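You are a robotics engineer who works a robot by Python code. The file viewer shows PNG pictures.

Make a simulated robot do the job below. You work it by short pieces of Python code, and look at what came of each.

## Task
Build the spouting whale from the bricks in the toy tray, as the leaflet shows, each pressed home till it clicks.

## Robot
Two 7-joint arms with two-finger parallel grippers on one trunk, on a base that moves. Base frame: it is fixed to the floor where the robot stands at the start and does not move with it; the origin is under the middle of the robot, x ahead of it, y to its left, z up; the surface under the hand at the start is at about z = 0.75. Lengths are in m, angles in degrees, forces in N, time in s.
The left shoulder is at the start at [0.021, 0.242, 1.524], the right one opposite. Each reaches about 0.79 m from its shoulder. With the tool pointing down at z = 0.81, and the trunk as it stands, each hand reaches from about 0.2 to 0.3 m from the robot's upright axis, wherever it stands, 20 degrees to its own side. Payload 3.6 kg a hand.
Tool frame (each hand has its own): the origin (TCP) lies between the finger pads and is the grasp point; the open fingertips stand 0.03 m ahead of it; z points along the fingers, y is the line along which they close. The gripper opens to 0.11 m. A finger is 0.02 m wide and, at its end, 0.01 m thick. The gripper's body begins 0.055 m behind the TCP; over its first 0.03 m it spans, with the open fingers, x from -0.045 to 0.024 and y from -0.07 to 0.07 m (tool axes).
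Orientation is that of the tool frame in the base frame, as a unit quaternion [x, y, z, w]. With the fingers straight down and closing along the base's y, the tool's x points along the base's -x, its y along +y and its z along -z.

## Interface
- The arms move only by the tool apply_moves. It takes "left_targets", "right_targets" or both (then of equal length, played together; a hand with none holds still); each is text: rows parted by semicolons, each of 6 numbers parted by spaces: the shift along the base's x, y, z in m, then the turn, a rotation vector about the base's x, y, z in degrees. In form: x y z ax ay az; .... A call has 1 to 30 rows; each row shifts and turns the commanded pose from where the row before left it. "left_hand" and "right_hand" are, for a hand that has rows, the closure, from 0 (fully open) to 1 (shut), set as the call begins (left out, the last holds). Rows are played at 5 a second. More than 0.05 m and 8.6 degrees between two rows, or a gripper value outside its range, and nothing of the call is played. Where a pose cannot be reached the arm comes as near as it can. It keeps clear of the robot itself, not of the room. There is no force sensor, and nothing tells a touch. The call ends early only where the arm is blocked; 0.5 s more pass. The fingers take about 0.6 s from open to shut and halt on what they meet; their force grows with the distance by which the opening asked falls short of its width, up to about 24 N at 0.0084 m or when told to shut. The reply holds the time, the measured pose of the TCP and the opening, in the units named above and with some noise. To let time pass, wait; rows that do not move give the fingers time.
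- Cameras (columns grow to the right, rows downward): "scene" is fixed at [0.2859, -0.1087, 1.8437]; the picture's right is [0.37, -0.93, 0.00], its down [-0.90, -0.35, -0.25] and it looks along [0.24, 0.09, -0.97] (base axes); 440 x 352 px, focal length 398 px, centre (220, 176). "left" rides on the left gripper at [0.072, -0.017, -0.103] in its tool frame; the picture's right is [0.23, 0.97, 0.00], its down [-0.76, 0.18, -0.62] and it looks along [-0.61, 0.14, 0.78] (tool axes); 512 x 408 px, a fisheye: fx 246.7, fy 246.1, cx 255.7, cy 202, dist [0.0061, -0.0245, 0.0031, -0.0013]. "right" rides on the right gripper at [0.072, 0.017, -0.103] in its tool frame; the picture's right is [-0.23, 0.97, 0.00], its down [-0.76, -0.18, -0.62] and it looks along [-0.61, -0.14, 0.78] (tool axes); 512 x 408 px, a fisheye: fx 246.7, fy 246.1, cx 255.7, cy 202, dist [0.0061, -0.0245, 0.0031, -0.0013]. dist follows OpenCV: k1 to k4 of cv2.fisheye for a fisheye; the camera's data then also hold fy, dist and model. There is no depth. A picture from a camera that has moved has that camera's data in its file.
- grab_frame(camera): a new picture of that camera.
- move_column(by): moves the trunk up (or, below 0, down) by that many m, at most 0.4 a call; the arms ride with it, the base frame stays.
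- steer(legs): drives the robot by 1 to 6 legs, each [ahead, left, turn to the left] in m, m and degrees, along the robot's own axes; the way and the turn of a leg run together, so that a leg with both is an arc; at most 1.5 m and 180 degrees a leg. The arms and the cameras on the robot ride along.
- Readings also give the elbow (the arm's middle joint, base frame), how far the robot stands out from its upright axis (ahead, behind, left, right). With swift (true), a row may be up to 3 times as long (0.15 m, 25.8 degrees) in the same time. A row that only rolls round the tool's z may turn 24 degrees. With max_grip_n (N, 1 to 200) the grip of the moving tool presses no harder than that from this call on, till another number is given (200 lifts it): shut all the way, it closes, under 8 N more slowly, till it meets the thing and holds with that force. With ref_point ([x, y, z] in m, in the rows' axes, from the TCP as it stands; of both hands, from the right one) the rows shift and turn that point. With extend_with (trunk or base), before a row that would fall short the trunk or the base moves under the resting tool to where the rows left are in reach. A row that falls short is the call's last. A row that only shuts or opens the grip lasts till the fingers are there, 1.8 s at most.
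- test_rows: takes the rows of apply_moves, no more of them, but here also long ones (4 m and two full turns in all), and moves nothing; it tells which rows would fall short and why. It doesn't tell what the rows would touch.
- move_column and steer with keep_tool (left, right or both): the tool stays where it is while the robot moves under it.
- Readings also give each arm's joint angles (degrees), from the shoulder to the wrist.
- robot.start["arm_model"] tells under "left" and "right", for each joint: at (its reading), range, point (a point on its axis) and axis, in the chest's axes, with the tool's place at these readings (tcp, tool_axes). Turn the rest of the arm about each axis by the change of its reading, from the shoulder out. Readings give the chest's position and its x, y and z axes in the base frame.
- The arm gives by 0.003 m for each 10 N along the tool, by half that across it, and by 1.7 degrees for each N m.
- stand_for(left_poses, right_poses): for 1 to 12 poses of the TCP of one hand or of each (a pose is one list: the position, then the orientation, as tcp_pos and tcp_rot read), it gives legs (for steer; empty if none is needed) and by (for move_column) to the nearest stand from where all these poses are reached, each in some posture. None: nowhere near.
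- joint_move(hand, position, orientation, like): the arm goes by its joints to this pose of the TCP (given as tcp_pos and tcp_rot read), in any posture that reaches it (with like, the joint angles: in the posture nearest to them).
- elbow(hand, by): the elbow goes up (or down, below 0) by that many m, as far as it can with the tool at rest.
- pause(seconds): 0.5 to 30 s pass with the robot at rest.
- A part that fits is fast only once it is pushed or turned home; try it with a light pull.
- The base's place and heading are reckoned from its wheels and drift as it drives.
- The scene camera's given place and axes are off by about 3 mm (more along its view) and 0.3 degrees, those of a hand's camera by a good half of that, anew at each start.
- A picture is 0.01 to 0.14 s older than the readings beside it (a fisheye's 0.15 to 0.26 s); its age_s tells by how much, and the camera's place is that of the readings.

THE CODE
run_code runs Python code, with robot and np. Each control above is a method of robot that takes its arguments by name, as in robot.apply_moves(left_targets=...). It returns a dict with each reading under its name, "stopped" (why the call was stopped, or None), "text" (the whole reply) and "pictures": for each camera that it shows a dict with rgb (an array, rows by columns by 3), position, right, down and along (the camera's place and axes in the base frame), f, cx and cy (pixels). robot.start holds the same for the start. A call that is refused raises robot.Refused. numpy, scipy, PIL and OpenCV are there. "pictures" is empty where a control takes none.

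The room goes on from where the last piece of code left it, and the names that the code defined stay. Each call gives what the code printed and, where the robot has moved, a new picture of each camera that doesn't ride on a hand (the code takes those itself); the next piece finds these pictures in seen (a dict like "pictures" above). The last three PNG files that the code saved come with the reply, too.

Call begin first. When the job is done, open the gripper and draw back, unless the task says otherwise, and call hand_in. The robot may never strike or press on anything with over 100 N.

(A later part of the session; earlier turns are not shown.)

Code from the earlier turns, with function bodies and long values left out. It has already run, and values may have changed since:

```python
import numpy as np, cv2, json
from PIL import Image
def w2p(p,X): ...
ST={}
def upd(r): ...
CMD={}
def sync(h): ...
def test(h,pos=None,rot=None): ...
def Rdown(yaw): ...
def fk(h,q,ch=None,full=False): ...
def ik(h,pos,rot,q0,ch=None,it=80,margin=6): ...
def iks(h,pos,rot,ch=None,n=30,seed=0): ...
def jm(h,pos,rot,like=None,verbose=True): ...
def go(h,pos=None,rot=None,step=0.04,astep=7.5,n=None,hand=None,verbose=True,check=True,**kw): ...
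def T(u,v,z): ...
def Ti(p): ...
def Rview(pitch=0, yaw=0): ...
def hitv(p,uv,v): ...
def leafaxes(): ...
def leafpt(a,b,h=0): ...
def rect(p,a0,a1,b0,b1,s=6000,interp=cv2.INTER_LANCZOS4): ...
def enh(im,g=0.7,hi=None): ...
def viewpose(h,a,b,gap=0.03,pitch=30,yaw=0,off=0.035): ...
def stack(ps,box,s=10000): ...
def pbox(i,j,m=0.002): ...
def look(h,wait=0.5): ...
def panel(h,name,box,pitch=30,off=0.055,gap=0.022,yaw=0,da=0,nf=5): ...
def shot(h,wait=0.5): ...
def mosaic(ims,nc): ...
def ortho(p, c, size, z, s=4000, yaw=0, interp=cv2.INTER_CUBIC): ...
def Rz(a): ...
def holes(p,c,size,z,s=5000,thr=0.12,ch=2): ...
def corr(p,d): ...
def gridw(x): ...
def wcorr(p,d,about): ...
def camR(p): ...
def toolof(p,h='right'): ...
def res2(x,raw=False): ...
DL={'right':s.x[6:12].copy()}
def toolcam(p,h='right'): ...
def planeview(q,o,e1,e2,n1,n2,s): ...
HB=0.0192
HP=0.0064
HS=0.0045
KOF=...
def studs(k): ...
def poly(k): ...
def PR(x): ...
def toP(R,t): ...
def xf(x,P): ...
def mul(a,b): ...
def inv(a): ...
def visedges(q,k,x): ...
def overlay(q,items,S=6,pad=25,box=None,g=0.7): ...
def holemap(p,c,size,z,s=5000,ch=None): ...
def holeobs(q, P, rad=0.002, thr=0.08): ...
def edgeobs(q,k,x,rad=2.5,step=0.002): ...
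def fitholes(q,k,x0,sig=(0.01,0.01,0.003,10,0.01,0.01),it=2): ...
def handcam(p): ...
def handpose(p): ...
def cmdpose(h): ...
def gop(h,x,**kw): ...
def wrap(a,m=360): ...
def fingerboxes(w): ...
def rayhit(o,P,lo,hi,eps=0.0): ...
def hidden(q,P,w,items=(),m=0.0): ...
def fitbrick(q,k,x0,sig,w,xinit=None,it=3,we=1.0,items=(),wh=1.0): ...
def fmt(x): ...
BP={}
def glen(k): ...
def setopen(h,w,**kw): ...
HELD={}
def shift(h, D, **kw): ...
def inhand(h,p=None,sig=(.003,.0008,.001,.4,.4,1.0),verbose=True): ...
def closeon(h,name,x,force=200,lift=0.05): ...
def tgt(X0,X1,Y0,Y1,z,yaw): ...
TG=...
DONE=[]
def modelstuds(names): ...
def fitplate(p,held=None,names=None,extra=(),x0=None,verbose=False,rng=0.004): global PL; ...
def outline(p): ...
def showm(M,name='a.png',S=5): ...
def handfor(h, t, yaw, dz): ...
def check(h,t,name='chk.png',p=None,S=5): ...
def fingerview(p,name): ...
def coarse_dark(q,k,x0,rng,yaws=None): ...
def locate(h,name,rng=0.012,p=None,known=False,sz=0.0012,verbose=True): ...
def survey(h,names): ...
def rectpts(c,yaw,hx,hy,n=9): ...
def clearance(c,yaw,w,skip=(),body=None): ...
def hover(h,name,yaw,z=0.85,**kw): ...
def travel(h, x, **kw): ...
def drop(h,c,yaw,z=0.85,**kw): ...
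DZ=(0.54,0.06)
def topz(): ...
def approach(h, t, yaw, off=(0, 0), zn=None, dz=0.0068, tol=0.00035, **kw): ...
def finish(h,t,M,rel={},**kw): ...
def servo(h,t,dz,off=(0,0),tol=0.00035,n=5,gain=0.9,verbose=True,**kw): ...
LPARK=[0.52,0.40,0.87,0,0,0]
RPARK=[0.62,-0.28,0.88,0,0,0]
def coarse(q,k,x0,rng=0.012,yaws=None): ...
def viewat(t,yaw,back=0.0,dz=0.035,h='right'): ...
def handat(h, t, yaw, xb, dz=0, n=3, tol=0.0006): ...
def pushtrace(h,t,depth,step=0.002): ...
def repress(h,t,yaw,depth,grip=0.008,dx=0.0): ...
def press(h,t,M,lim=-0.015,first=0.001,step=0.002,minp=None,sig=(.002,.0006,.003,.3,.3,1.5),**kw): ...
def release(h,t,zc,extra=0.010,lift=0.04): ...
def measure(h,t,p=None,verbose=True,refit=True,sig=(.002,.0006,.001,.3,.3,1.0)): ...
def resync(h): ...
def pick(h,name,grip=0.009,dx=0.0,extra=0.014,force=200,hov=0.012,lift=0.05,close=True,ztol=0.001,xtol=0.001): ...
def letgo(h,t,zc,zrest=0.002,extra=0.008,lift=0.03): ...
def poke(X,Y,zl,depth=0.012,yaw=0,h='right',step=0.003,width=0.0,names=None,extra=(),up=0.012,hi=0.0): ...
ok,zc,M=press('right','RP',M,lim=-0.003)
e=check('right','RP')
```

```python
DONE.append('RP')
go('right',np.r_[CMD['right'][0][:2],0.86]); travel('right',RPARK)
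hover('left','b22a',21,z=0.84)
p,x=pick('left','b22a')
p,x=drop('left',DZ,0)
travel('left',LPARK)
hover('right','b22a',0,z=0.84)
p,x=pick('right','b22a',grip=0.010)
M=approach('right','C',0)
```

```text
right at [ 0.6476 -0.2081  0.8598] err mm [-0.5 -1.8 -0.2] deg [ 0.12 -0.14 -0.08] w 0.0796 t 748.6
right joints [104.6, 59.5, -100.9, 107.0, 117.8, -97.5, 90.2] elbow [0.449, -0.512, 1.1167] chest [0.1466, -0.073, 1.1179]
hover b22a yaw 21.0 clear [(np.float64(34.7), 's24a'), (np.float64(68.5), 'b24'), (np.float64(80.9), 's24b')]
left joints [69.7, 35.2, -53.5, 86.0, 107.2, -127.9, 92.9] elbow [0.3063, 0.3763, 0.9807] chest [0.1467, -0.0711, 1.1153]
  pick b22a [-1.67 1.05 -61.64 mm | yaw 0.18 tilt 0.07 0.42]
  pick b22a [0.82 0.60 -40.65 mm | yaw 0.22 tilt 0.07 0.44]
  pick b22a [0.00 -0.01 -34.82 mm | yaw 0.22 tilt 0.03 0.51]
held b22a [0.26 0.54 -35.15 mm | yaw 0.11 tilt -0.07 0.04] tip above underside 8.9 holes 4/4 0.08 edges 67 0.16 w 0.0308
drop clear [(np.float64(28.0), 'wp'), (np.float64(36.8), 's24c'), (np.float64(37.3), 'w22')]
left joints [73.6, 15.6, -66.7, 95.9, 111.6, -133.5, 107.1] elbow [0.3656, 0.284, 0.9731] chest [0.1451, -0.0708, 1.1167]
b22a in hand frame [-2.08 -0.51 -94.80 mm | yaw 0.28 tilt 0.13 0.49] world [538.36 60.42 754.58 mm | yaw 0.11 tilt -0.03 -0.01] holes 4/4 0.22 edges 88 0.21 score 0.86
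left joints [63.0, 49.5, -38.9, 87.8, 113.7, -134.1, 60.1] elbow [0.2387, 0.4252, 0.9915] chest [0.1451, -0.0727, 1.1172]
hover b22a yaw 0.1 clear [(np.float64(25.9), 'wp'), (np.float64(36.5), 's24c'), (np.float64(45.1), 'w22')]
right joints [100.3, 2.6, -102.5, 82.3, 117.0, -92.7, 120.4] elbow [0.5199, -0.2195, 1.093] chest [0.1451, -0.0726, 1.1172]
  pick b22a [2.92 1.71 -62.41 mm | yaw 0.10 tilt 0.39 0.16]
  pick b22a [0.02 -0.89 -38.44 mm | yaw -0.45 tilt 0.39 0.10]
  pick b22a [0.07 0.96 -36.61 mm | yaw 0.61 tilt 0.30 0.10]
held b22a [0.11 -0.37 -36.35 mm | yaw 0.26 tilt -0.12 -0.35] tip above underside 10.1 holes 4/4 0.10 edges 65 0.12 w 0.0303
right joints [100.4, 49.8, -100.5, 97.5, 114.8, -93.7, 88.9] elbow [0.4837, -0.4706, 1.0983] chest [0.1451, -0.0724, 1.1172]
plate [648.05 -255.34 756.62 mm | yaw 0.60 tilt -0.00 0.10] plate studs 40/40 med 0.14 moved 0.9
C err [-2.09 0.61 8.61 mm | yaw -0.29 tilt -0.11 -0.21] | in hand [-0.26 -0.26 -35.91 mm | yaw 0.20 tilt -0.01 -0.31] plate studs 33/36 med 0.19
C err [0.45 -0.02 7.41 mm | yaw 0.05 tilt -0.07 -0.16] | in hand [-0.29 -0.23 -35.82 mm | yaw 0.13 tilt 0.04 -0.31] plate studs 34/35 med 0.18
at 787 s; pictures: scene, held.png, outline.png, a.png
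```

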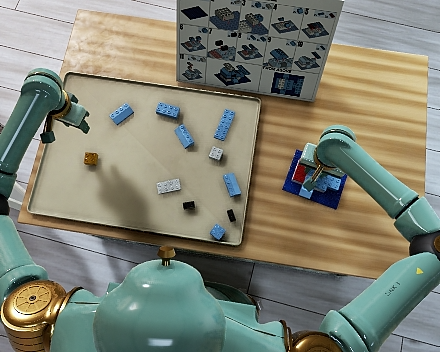

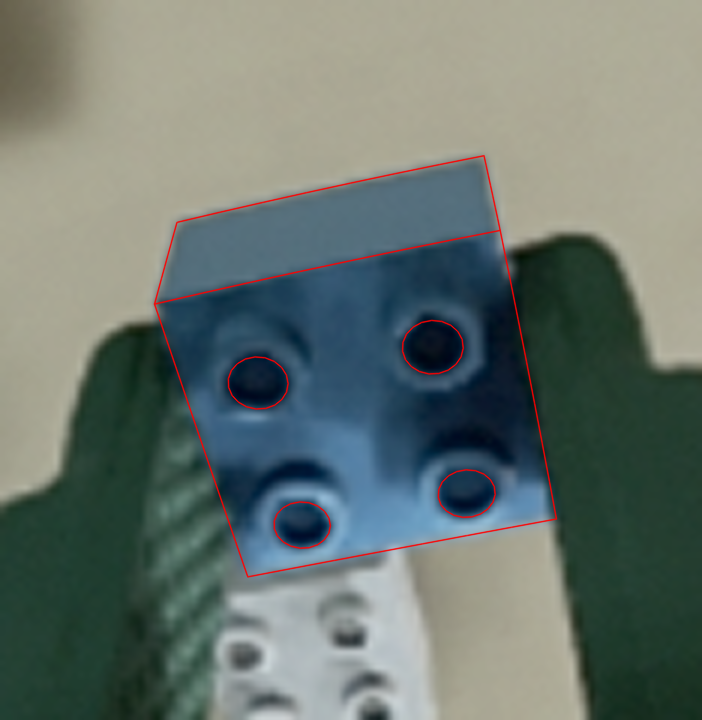

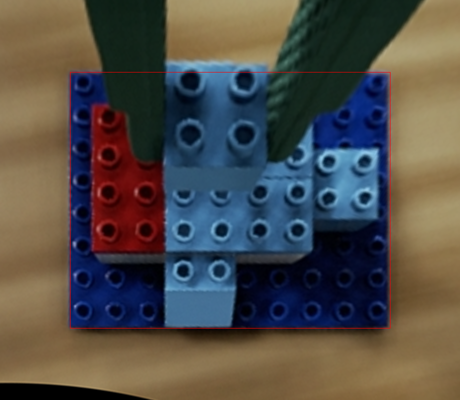

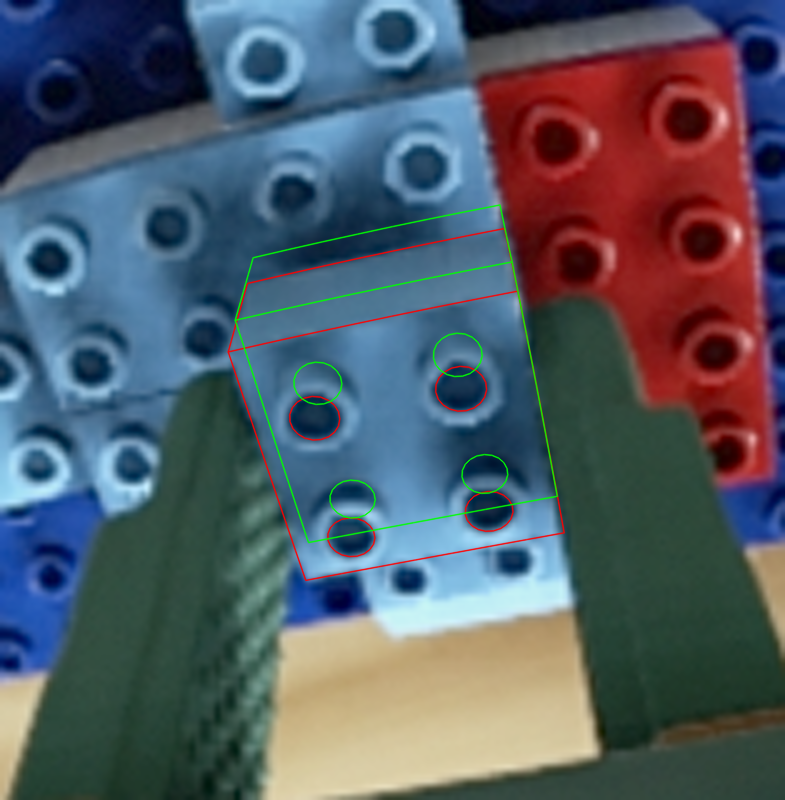

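```python
ok,zc,M=finish('right','C',M); assert ok
go('right',np.r_[CMD['right'][0][:2],0.87])
setopen('right',0.08)
hover('right','b22c',-14,z=0.84)
p1,x=locate('right','b22c',0.006,known=True)
travel('right',[0.41,-0.05,0.84,76,0,0]); p2,x=locate('right','b22c',0.006,known=True)
Image.fromarray(mosaic([ortho(corr(p,DL['right']),BP['b22c'],(0.12,0.12),z,5000) for p in (p1,p2) for z in (0.755,0.767)],2)).save('b.png')
```

```text
cmd 1.0 err [-0.50 -0.32 3.92 mm | yaw -0.03 tilt 0.05 -0.69] seat z -39.24 held x -0.43 z -35.32 tilt -0.6
cmd -1.0 err [-0.49 -0.32 3.94 mm | yaw -0.03 tilt 0.05 -0.59] seat z -39.23 held x -0.44 z -35.29 tilt -0.6
cmd -3.0 err [-0.48 -0.32 3.89 mm | yaw -0.00 tilt 0.01 -0.53] seat z -39.23 held x -0.45 z -35.35 tilt -0.5
cmd -5.0 err [-0.42 -0.36 3.84 mm | yaw 0.07 tilt -0.01 -0.59] seat z -39.26 held x -0.36 z -35.41 tilt -0.6
cmd -7.0 err [-0.38 -0.37 3.76 mm | yaw 0.09 tilt -0.05 -0.58] seat z -39.22 held x -0.35 z -35.46 tilt -0.6
cmd -9.0 err [-0.55 -0.23 4.03 mm | yaw 0.08 tilt 0.05 -0.56] seat z -39.00 held x -0.52 z -34.97 tilt -0.6
cmd -11.0 err [-0.52 -0.22 4.02 mm | yaw 0.14 tilt 0.09 -0.54] seat z -38.18 held x -0.62 z -34.16 tilt -0.5
cmd -13.0 err [0.05 0.10 -0.08 mm | yaw 0.11 tilt 0.05 0.26] seat z -33.94 held x -0.86 z -34.02 tilt -0.1
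cmd -15.0 err [-0.02 0.10 -0.20 mm | yaw 0.03 tilt 0.12 0.55] seat z -33.92 held x -0.94 z -34.12 tilt 0.2
check C [-0.03 0.12 0.04 mm | yaw -0.14 tilt 0.35 0.39] holes 4/4 0.07 edges 88 0.18 plate studs 41/43 med 0.16
right at [ 0.6486 -0.2428  0.8704] err mm [-1.3 -3.2  0.4] deg [ 0.03 -0.17 -0.09] w 0.0417 t 800.4
hover b22c yaw -14.2 clear [(np.float64(-5.7), 'rim'), (np.float64(33.5), 'rim'), (np.float64(35.5), 'kb')]
right joints [104.1, 16.7, -108.8, 126.6, 106.2, -89.3, 164.3] elbow [0.5325, -0.2959, 1.1116] chest [0.1458, -0.0712, 1.1166]
b22c in hand frame [0.98 1.44 -84.84 mm | yaw 90.18 tilt 0.04 0.24] world [406.31 -52.02 754.38 mm | yaw 75.95 tilt -0.04 -0.00] holes 4/4 0.16 edges 88 0.21 score 0.85
right joints [95.7, 19.0, -101.2, 125.8, 107.4, -99.9, 75.7] elbow [0.5282, -0.3095, 1.07] chest [0.146, -0.0711, 1.1159]
b22c in hand frame [-1.24 2.54 -83.93 mm | yaw -0.21 tilt 0.20 0.02] world [405.14 -51.45 755.14 mm | yaw 75.65 tilt 0.01 0.02] holes 4/4 0.07 edges 91 0.21 score 0.94
at 807 s; pictures: scene, a.png, chk.png, b.png
```

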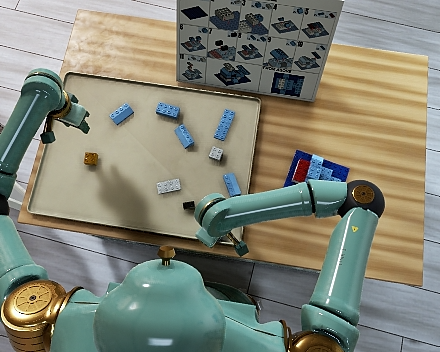

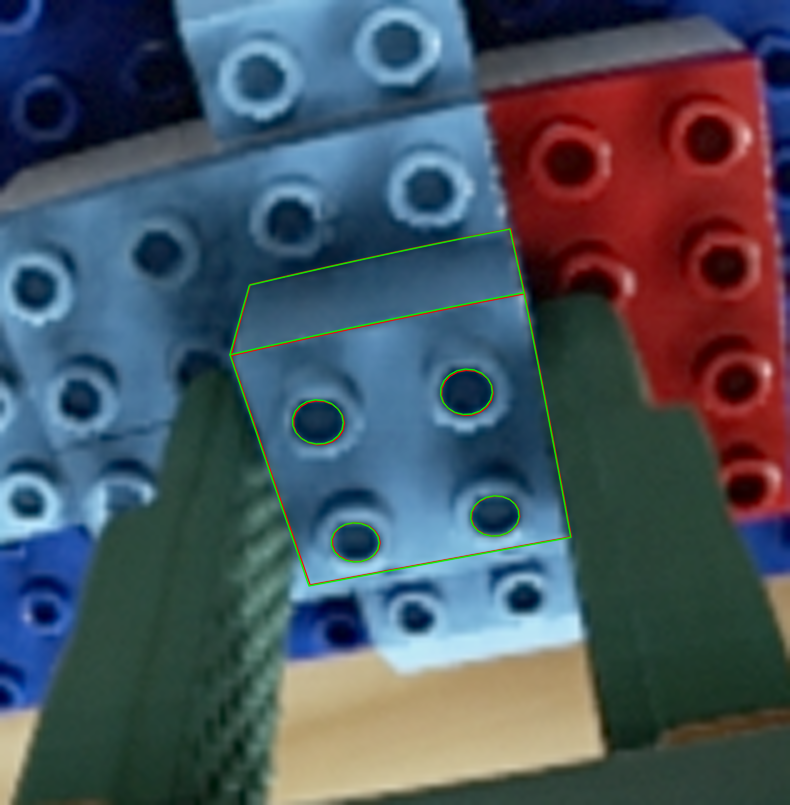

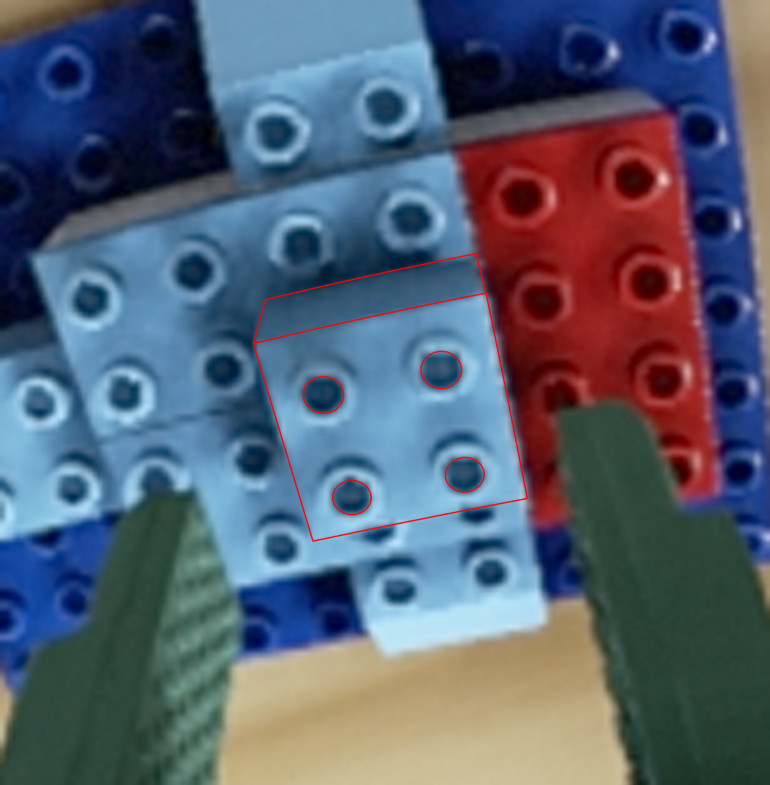

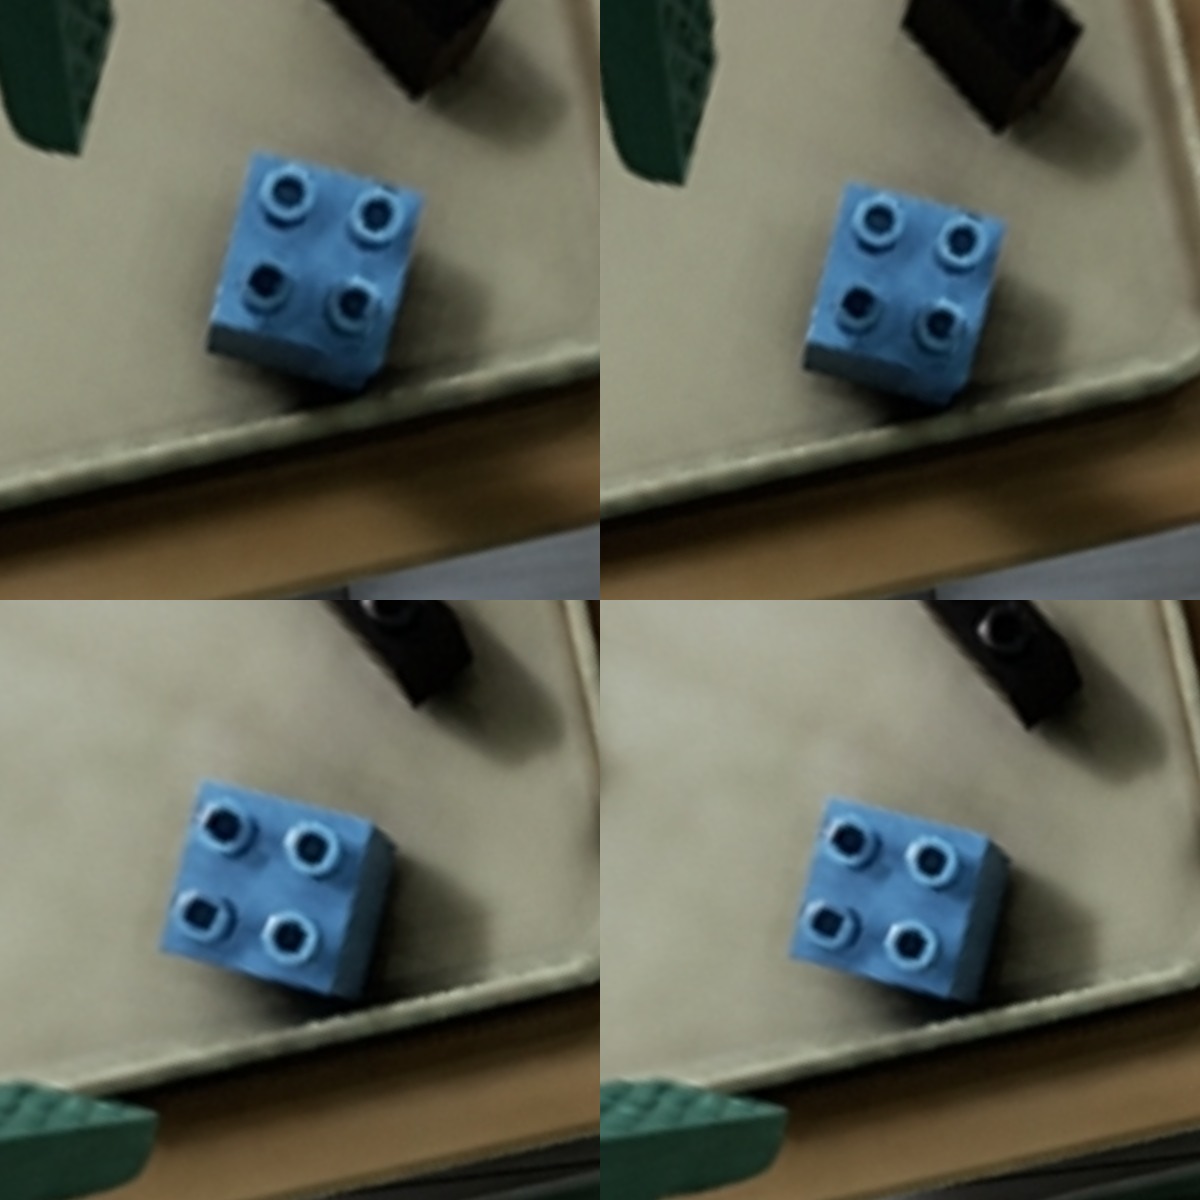

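```python
def touchdown(h,t,M,n=4,bias=np.array([0.0002,-0.0001]),**kw):
    # lower to a light touch; while the brick stands on the studs' edges, nudge it toward the centre
    zc=M['e'][2]; d=0.0022-zc; go(h,CMD[h][0]+[0,0,d],step=0.002,verbose=False); zc+=d
    for i in range(n+1):
        M=measure(h,t,verbose=False,**kw); e=M['e']; print('touch cmd %.1f'%(zc*1e3),fmt(e)); r=e[:2]-bias
        if e[2]<0.0034 or np.hypot(*r)<0.0003 or i==n: break
        shift(h,np.r_[-r*1.0,0,-e[3]*0.7,0,0],verbose=False)
    M['zc']=zc; return M
def press(h,t,M,lim=-0.015,first=0.000,step=0.002,minp=None,sig=(.002,.0006,.003,.3,.3,1.5),**kw):
    k=TG[t][0]
    if minp is None: minp={'12':-0.008,'22':-0.008,'s22':-0.008}.get(k,-0.012)
    if 'zc' not in M: M=touchdown(h,t,M,**kw)
    zc=M['zc']
    d=first-zc; go(h,CMD[h][0]+[0,0,d],step=0.002,verbose=False); zc+=d
    ok=False; hist=[]
    while True:
        M=measure(h,t,sig=sig,verbose=False,**kw); e=M['e']; hist.append(M['g'][2])
        print('cmd %.1f'%(zc*1e3),'err',fmt(e),'seat z %.2f'%(M['g'][2]*1e3),'held x %.2f z %.2f tilt %.1f'%(M['xb'][0]*1e3,M['xb'][2]*1e3,M['xb'][5]))
        if e[2]<0.0009 and zc<=minp+1e-6 and abs(hist[-1]-hist[-2])<0.0002: ok=True; break
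        if e[2]>0.0037 and zc<-0.0035 or np.hypot(e[0]-0.0003,e[1])>0.0014 or np.hypot(e[4],e[5])>4: print('NOT ENTERING'); break
        if zc-step<lim-1e-6: print('LIMIT'); break
        go(h,CMD[h][0]+[0,0,-step],verbose=False); zc-=step
    showm(M); return ok,zc,M
hover('right','b22c',166,z=0.84)
p,x=pick('right','b22c',grip=0.012,dx=0.003,extra=0.008)
M=approach('right','T2',90,off=(0,-0.0012),zn=HP+0.002,dz=0.0056)
```

```text
hover b22c yaw 165.6 clear [(np.float64(-5.9), 'rim'), (np.float64(34.2), 'rim'), (np.float64(35.9), 'kb')]
right joints [87.5, 19.8, -93.7, 126.5, 109.6, -111.3, -9.9] elbow [0.518, -0.315, 1.0323] chest [0.1477, -0.0727, 1.1156]
  pick b22c [0.56 -0.39 -61.24 mm | yaw 0.77 tilt -0.06 0.27]
  pick b22c [5.07 -0.07 -42.18 mm | yaw -0.46 tilt 0.11 -0.12]
  pick b22c [2.42 -0.45 -38.56 mm | yaw -0.06 tilt 0.15 -0.03]
held b22c [2.59 -0.58 -38.78 mm | yaw -0.14 tilt 0.55 0.48] tip above underside 12.5 holes 4/4 0.79 edges 67 0.19 w 0.0306
right joints [90.8, 61.3, -84.0, 101.0, 116.3, -104.6, -5.2] elbow [0.4431, -0.5195, 1.0804] chest [0.1474, -0.0728, 1.1161]
plate [647.71 -255.98 757.87 mm | yaw 0.79 tilt 0.02 0.12] plate studs 27/27 med 0.12 moved 0.4
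T2 err [-0.88 2.93 12.36 mm | yaw -0.02 tilt -0.28 -0.74] | in hand [2.48 -0.33 -38.24 mm | yaw 0.01 tilt 0.49 -0.09] plate studs 20/20 med 0.10
T2 err [-0.64 1.45 12.77 mm | yaw -0.05 tilt 0.09 -0.08] | in hand [2.58 -0.34 -38.36 mm | yaw 0.02 tilt 0.51 -0.14] plate studs 21/21 med 0.14
T2 err [-1.45 0.20 12.57 mm | yaw -0.02 tilt 0.10 0.12] | in hand [2.42 -0.35 -38.18 mm | yaw -0.00 tilt 0.45 -0.02] plate studs 21/21 med 0.10
T2 err [-1.51 -0.06 12.14 mm | yaw -0.14 tilt 0.34 0.01] | in hand [2.29 -0.19 -37.91 mm | yaw -0.10 tilt 0.69 -0.03] plate studs 21/21 med 0.13
T2 err [-1.28 -0.50 12.83 mm | yaw -0.21 tilt -0.13 -0.23] | in hand [2.25 -0.13 -37.79 mm | yaw -0.14 tilt 0.77 -0.09] plate studs 21/21 med 0.14
T2 err [-0.97 -1.75 4.40 mm | yaw -0.12 tilt -0.34 -0.13] | in hand [2.62 -0.38 -38.47 mm | yaw -0.04 tilt 0.51 -0.10] plate studs 20/20 med 0.10
T2 err [0.28 -0.44 6.49 mm | yaw -0.16 tilt -0.22 0.05] | in hand [2.34 -0.23 -38.06 mm | yaw -0.08 tilt 0.69 0.09] plate studs 21/21 med 0.17
at 829 s; pictures: scene, held.png, outline.png, a.png
```

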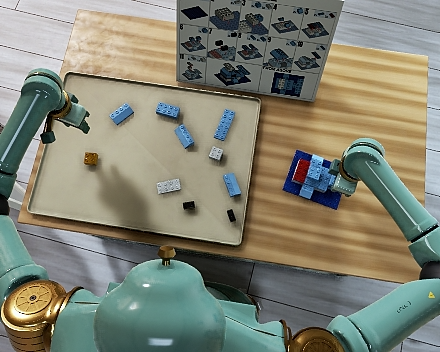

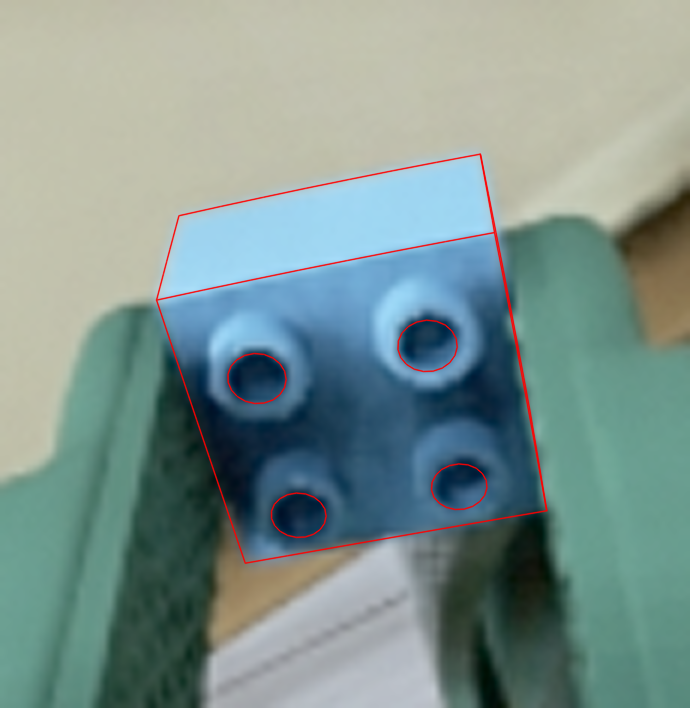

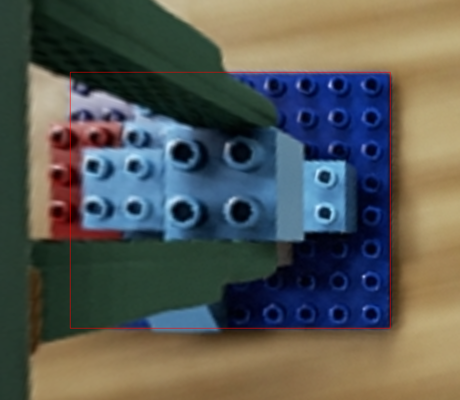

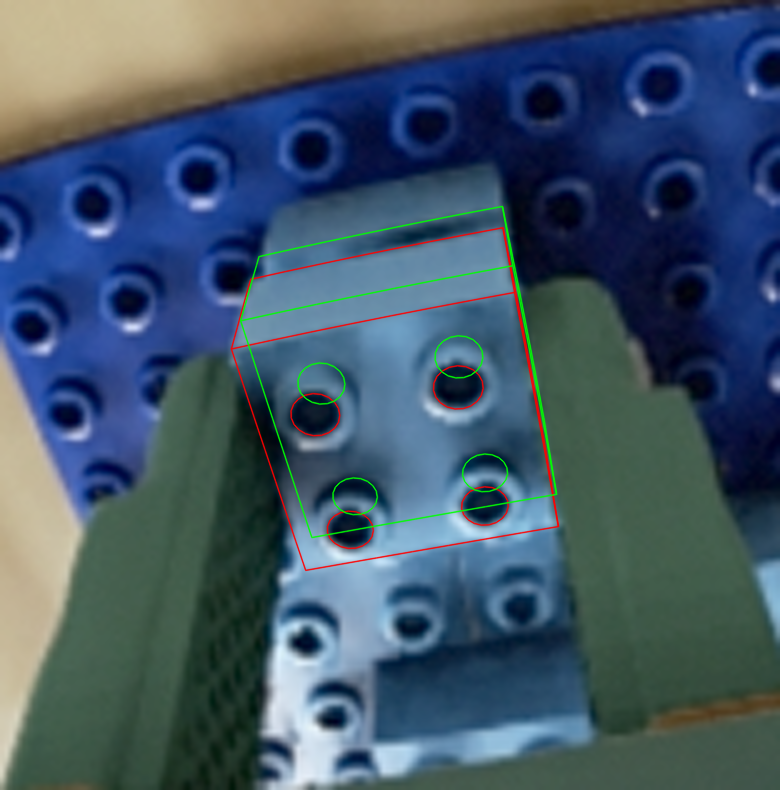

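```python
HELD['right'][1][4]=0; HELD['right'][1][3]=0; HELD['right'][1][1]=-0.00035
M=servo('right','T2',0.0056)
ok,zc,M=finish('right','T2',M)
```

```text
T2 err [0.32 -0.51 6.47 mm | yaw -0.17 tilt -0.52 0.04] | in hand [2.33 -0.32 -38.04 mm | yaw -0.11 tilt 0.36 0.02] plate studs 21/21 med 0.13
T2 err [0.14 -0.09 5.81 mm | yaw 0.38 tilt -0.26 0.01] | in hand [2.37 -0.46 -38.09 mm | yaw -0.06 tilt 0.08 -0.06] plate studs 19/20 med 0.13
T2 err [0.25 -0.59 6.17 mm | yaw -0.14 tilt -0.25 -0.02] | in hand [2.35 -0.43 -38.05 mm | yaw -0.07 tilt 0.16 -0.03] plate studs 20/20 med 0.12
T2 err [0.64 0.23 4.86 mm | yaw -0.05 tilt 0.26 -0.31] | in hand [2.57 -0.46 -38.30 mm | yaw -0.01 tilt 0.14 -0.21] plate studs 20/20 med 0.16
T2 err [0.34 0.30 5.68 mm | yaw -0.05 tilt 0.29 -0.20] | in hand [2.54 -0.46 -38.35 mm | yaw -0.02 tilt 0.15 -0.08] plate studs 20/20 med 0.15
T2 err [0.44 -0.71 5.79 mm | yaw -0.10 tilt 0.15 0.26] | in hand [2.39 -0.41 -38.08 mm | yaw -0.06 tilt 0.20 -0.08] plate studs 20/20 med 0.11
T2 err [0.19 -0.37 6.17 mm | yaw 0.39 tilt -0.25 0.23] | in hand [2.39 -0.42 -38.10 mm | yaw -0.08 tilt 0.16 -0.06] plate studs 20/20 med 0.16
touch cmd 2.2 [0.10 0.09 3.30 mm | yaw 0.42 tilt -0.27 0.02]
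cmd 0.0 err [0.07 0.09 3.29 mm | yaw 0.40 tilt -0.29 -0.08] seat z -41.64 held x 2.57 z -38.34 tilt -0.2
cmd -2.0 err [0.07 0.09 3.30 mm | yaw 0.39 tilt -0.33 -0.31] seat z -41.63 held x 2.58 z -38.33 tilt -0.2
cmd -4.0 err [0.02 0.08 3.34 mm | yaw 0.46 tilt -0.23 -0.79] seat z -41.32 held x 2.58 z -37.98 tilt -0.8
cmd -6.0 err [0.19 -0.10 -0.29 mm | yaw 0.17 tilt -0.35 0.03] seat z -37.05 held x 2.08 z -37.34 tilt -0.4
cmd -8.0 err [0.22 -0.10 -0.34 mm | yaw 0.17 tilt -0.30 0.09] seat z -37.04 held x 2.11 z -37.37 tilt -0.4
check T2 [0.10 0.06 0.01 mm | yaw 0.24 tilt 0.11 -0.28] holes 4/4 0.06 edges 116 0.17 plate studs 28/28 med 0.12
at 845 s; pictures: scene, a.png, chk.png
```

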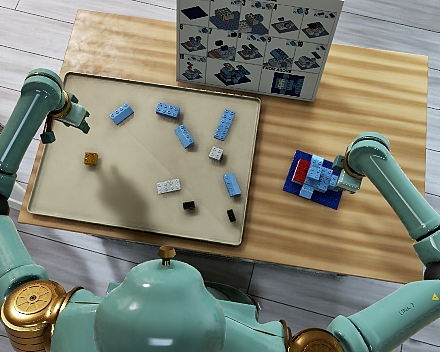

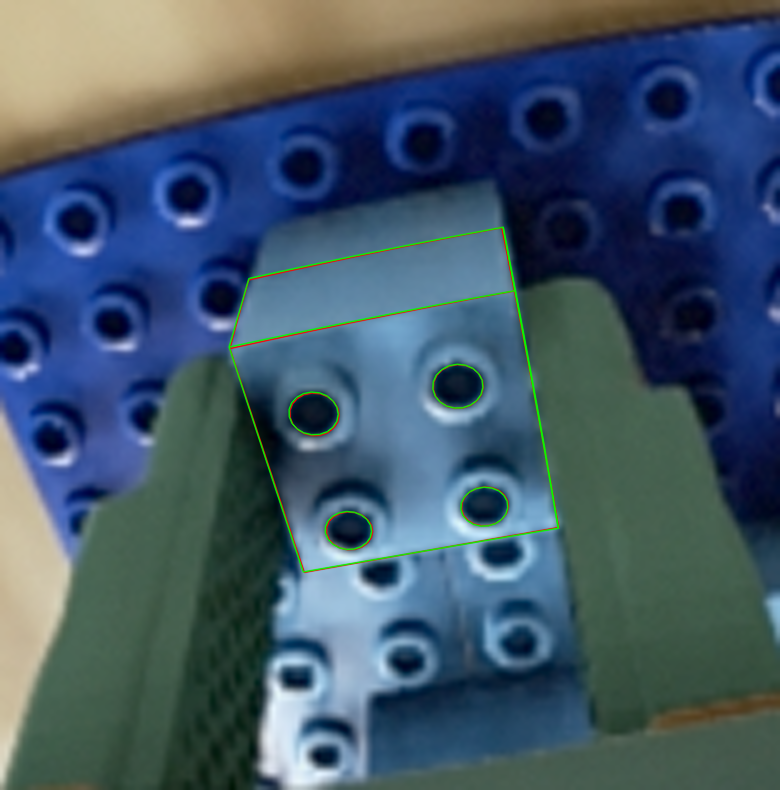

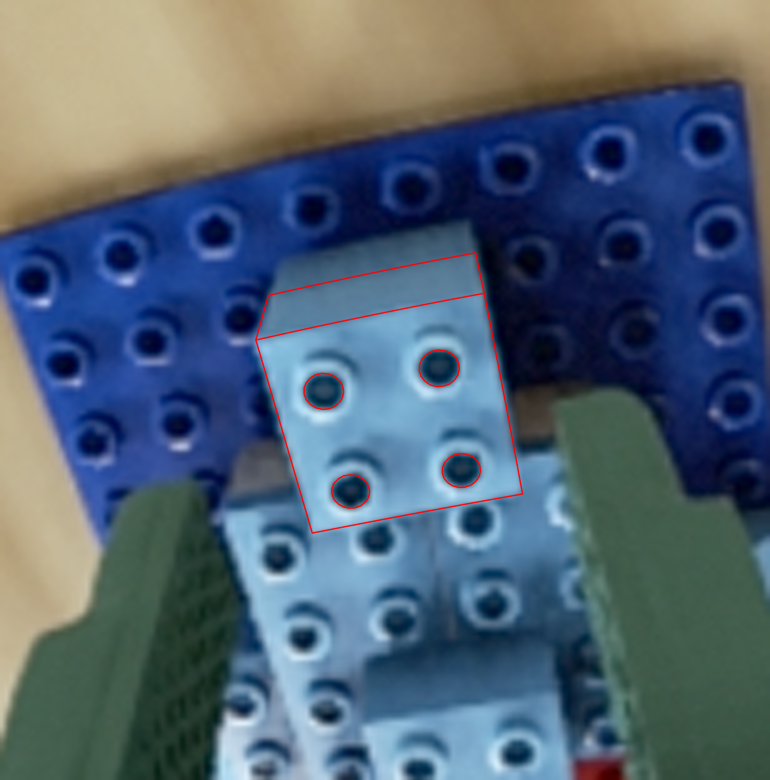

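```python
import inspect
def coarse_dark(q,k,x0,rng,yaws=None):
    V=poly(k)[0]; g=q['rgb'].astype(float)[...,1]; c=w2p(q,xf(x0,[0,0,0.01])); n=55
    x0i,y0i=int(c[0])-n,int(c[1])-n
    sub=cv2.getRectSubPix(g.astype(np.float32),(2*n+1,2*n+1),(float(x0i+n),float(y0i+n))); dark=np.clip((np.percentile(sub,75)*0.33-sub)/8,-1,1)
    best=(-1e9,)
    def sc(x):
        m=np.zeros(dark.shape,np.uint8); cv2.fillConvexPoly(m,cv2.convexHull(np.round((w2p(q,xf(x,V))-[x0i,y0i])*8).astype(np.int32)),1,8,3); return (dark*m).sum()
    for yaw in (np.arange(0,180,10.) if yaws is None else yaws[2::4]):
        for dx in np.arange(-rng,rng+1e-6,0.001):
            for dy in np.arange(-rng,rng+1e-6,0.001):
                x=np.r_[x0[0]+dx,x0[1]+dy,x0[2],yaw,x0[4:]]; s=sc(x)
                if s>best[0]: best=(s,x)
    return best[1],best[0]
go('right',np.r_[CMD['right'][0][:2],0.87]); setopen('right',0.046)
hover('right','ka',30,z=0.83)
p,x=locate('right','ka',0.008,known=True,sz=0.0004); i1=overlay(handcam(p),[('12',x)],7,g=0.45)
hover('right','ka',30,z=0.815)
p,x=locate('right','ka',0.004,known=True,sz=0.0004); i2=overlay(handcam(p),[('12',x)],7,g=0.45)
Image.fromarray(mosaic([i1,i2],2)).save('a.png')
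```

```text
right at [ 0.6496 -0.3067  0.8697] err mm [-0.4 -0.5 -0.3] deg [ 0.39 -0.01 -0.15] w 0.0416 t 845.4
hover ka yaw 30.0 clear [(np.float64(39.3), 'wp'), (np.float64(60.5), 'rim'), (np.float64(70.3), 'kb')]
right joints [96.9, 3.7, -101.6, 101.5, 110.4, -95.4, 110.9] elbow [0.519, -0.2262, 1.0749] chest [0.1463, -0.071, 1.1164]
ka in hand frame [2.29 2.05 -74.06 mm | yaw 1.24 tilt 0.13 0.21] world [444.68 49.79 754.44 mm | yaw 31.00 tilt -0.01 0.01] holes 2/2 0.35 edges 53 0.28 score 1230.87
hover ka yaw 31.0 clear [(np.float64(38.5), 'wp'), (np.float64(60.4), 'rim'), (np.float64(73.1), 'kb')]
right joints [94.9, 3.0, -102.3, 99.7, 108.2, -94.5, 108.9] elbow [0.518, -0.2231, 1.0636] chest [0.1461, -0.071, 1.1164]
ka in hand frame [1.45 -0.56 -58.48 mm | yaw 0.03 tilt 0.13 0.31] world [444.98 50.50 754.40 mm | yaw 30.87 tilt -0.01 -0.02] holes 2/2 0.38 edges 55 0.22 score 1476.48
at 851 s; pictures: scene, a.png
```

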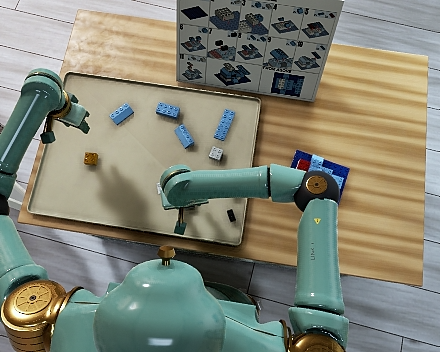

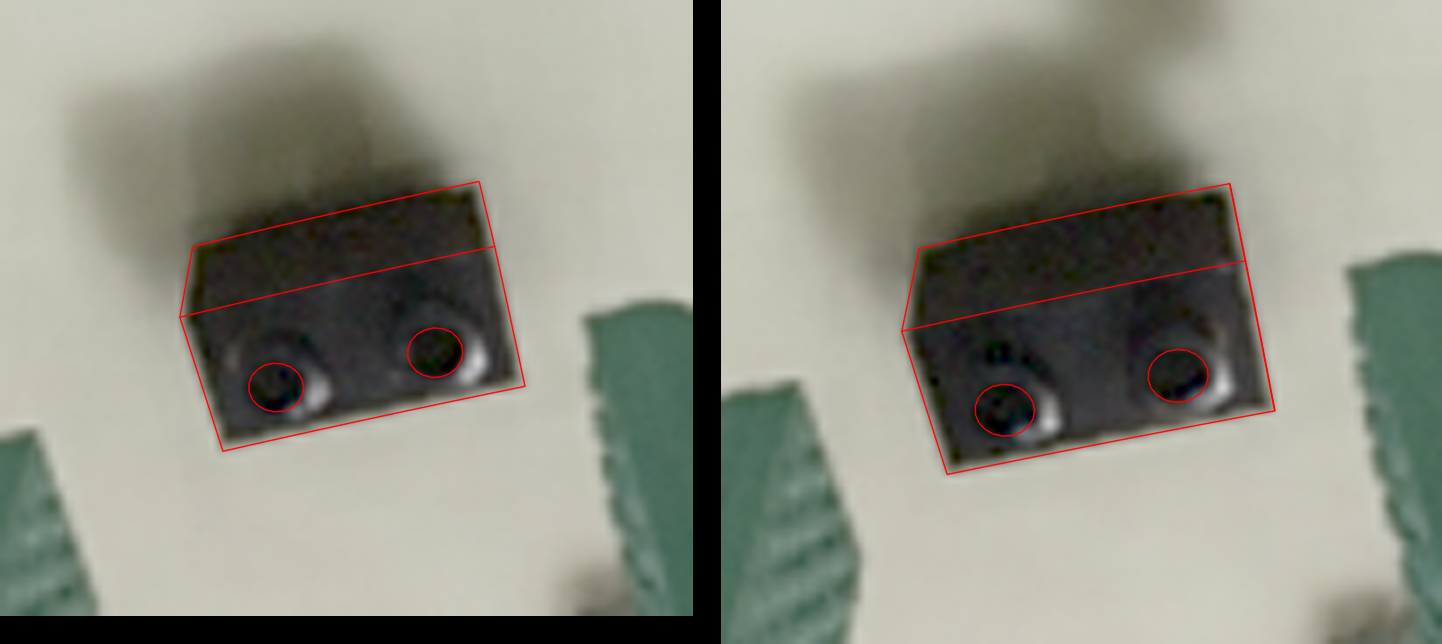

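```python
def closeon(h,name,x,force=200,lift=0.05):
    k=KOF[name]
    go(h,None,None,n=1,hand=1.0,max_grip_n=8,verbose=False)
    go(h,None,None,n=3,hand=1.0,max_grip_n=force,verbose=False)
    go(h,CMD[h][0]+[0,0,0.008],step=0.004,verbose=False)
    go(h,CMD[h][0]+[0,0,lift-0.008],step=0.02,verbose=False)
    x=x.copy(); x[1]=-0.00035 if h=='right' else 0.0005; x[3]=round(x[3]/90)*90; x[4]=0; HELD[h]=(name,x)
    p,x=inhand(h,sig=(.003,.0004,.0004 if k=='12' else .001,.2,.15,0.5 if k=='12' else 1.0)); HELD[h]=(name,x)
    Image.fromarray(overlay(handcam(p),[(k,x)],6,g=0.45 if k=='12' else 0.7)).save('held.png')
    return p,x
p,x=pick('right','ka',grip=0.009,dx=0.0038,xtol=0.0005)
SK=(.002,.0003,.0004,.2,.15,0.6)
M=approach('right','K2',0,off=(-0.0015,0),zn=HB+HS,sig=SK)
```

```text
pick ka [4.85 -1.27 -61.42 mm | yaw 0.02 tilt 0.01 0.38]
  pick ka [1.37 -1.75 -39.75 mm | yaw -0.39 tilt 0.05 0.35]
  pick ka [0.44 0.20 -34.98 mm | yaw 0.41 tilt 0.07 0.20]
  pick ka [0.71 0.44 -35.69 mm | yaw 0.15 tilt 0.13 0.17]
  pick ka [4.79 -1.64 -34.68 mm | yaw -13.50 tilt 0.06 0.20]
  pick ka [0.76 2.33 -34.65 mm | yaw -2.14 tilt 0.08 0.11]
held ka [0.88 -0.98 -34.64 mm | yaw 0.02 tilt 0.03 0.10] tip above underside 8.3 holes 1/2 0.07 edges 6 0.70 w 0.0317
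right joints [101.8, 53.2, -99.4, 105.3, 116.2, -96.8, 93.8] elbow [0.4749, -0.4806, 1.1047] chest [0.1462, -0.0711, 1.1166]
plate [648.35 -256.67 758.35 mm | yaw 0.86 tilt -0.07 -0.08] plate studs 31/34 med 0.18 moved 0.7
K2 err [-4.55 -0.05 28.38 mm | yaw -0.06 tilt -0.14 0.22] | in hand [0.61 -0.68 -34.64 mm | yaw 0.05 tilt -0.01 0.60] plate studs 29/31 med 0.17
K2 err [-0.81 -0.52 27.90 mm | yaw -0.10 tilt 0.03 -0.58] | in hand [1.57 -0.98 -34.66 mm | yaw -0.01 tilt 0.04 -0.27] plate studs 30/31 med 0.18
Traceback (most recent call last):
  File "code45", line 25, in approach
    M=servo(h,t,dz,tol=tol,**kw); showm(M); return M
  File "code47", line 5, in servo
    M=measure(h,t,verbose=verbose,**kw)
  File "code59", line 4, in measure
    xpl,info=fitplate(p,(k,xb))
             ~~~~~~~~^^^^^^^^^^
  File "code36", line 31, in fitplate
    if n<8 or n<0.5*vis.sum(): raise RuntimeError('bad plate fit '+info)
                               ^^^^^^^^^^^^^^^^^^^^^^^^^^^^^^^^^^^^^^^^^
RuntimeError: bad plate fit plate studs 2/27 med 0.09
at 870 s; pictures: scene, held.png, outline.png
```

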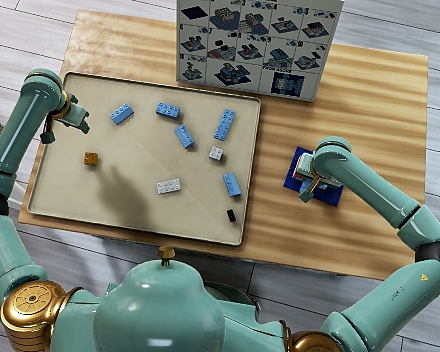

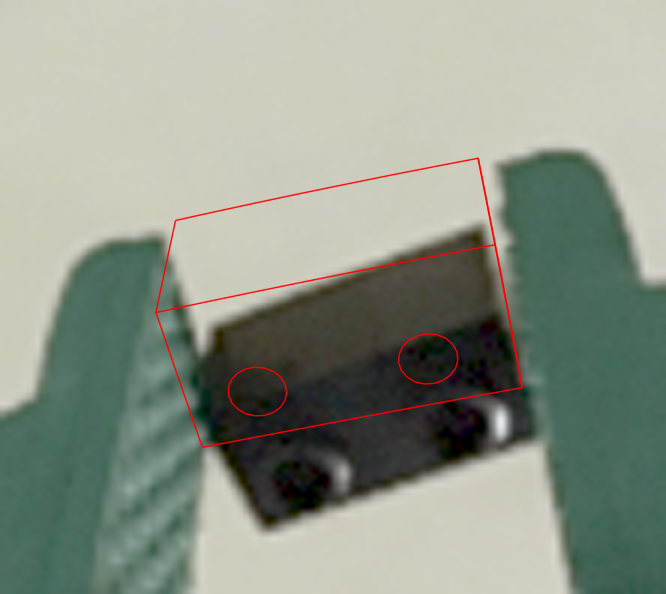

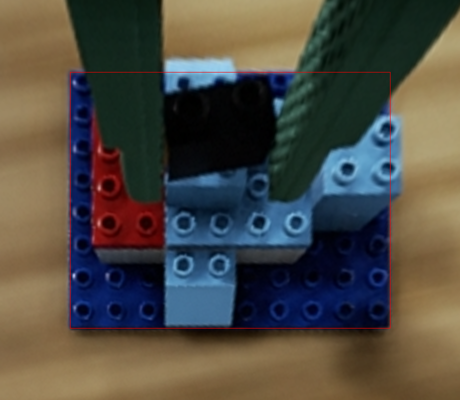

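```python
p=shot('right'); print(fmt(handpose(p)),fmt(cmdpose('right')),p['w'])
Image.fromarray(cv2.resize(enh(p['rgb'][0:270,80:440],0.55,200),None,fx=3.5,fy=3.5,interpolation=cv2.INTER_CUBIC)).save('a.png')
```

```text
[623.39 -239.45 828.06 mm | yaw 0.66 tilt -0.03 -0.95] [624.07 -240.17 824.61 mm | yaw 0.89 tilt 0.08 -0.27] 0.0305
at 871 s; pictures: scene, a.png
```

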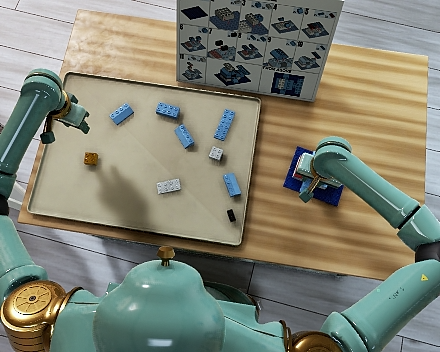

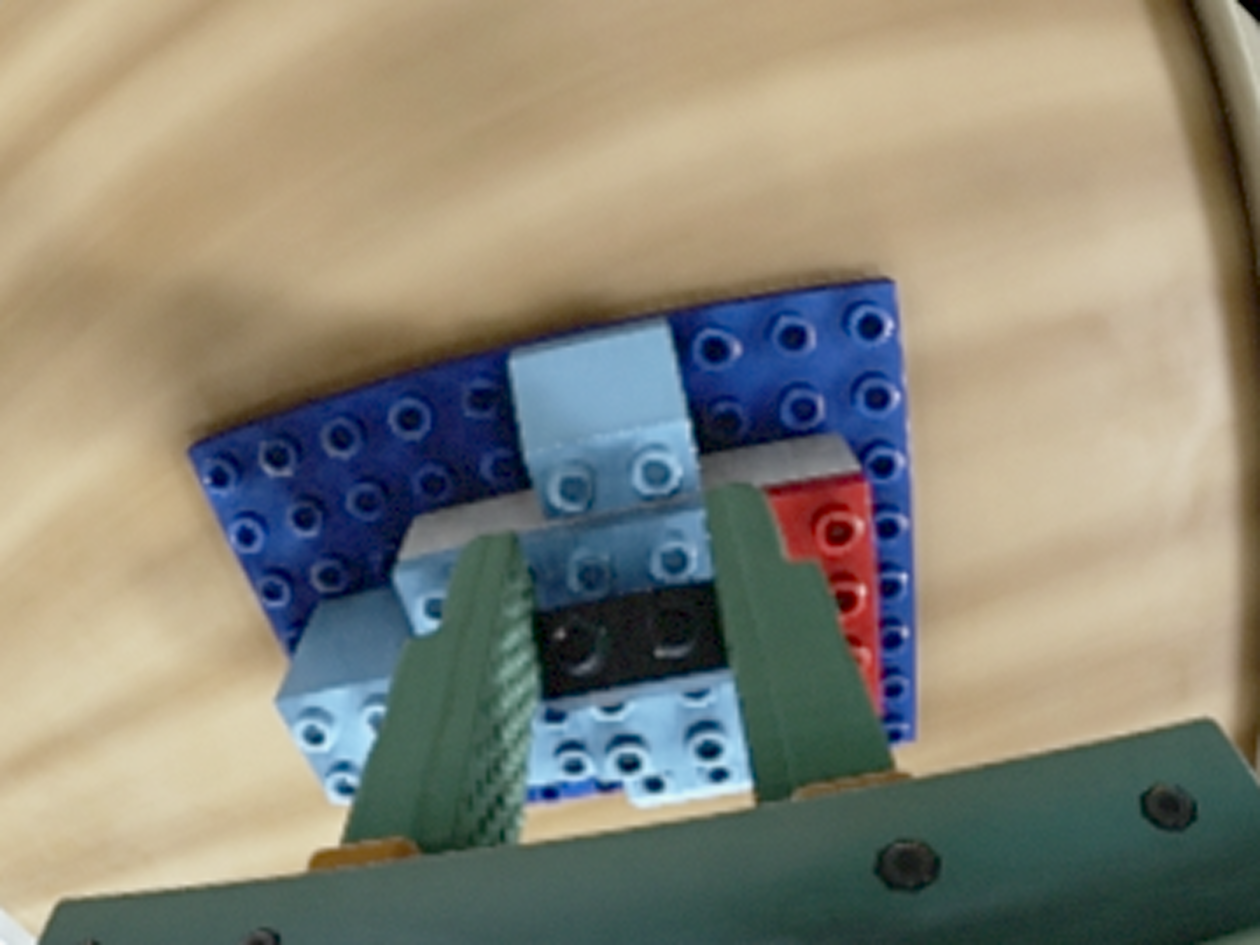

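```python
go('right',CMD['right'][0]+[0,0,0.012],step=0.004); go('right',np.r_[CMD['right'][0][:2],0.87],step=0.02)
p=shot('right'); PP=p
travel('right',[0.53,0.06,0.85,0,0,0],step=0.025)
p=shot('right'); print(p['w'])
Image.fromarray(cv2.resize(enh(p['rgb'][110:240,190:330],0.45,200),None,fx=7,fy=7,interpolation=cv2.INTER_CUBIC)).save('a.png')
Image.fromarray(outline(PP)).save('b.png')
```

```text
right at [ 0.6212 -0.2389  0.8359] err mm [-2.9  1.3 -0.7] deg [-0.19  0.15 -0.32] w 0.0305 t 872.0
right at [ 0.6217 -0.2402  0.8685] err mm [-2.4 -0.  -1.5] deg [-0.3   0.15 -0.32] w 0.0305 t 872.8
right joints [100.4, 3.3, -100.5, 84.8, 117.4, -95.0, 123.5] elbow [0.521, -0.2224, 1.0955] chest [0.1455, -0.0708, 1.1167]
0.0305
at 877 s; pictures: scene, a.png, b.png
```

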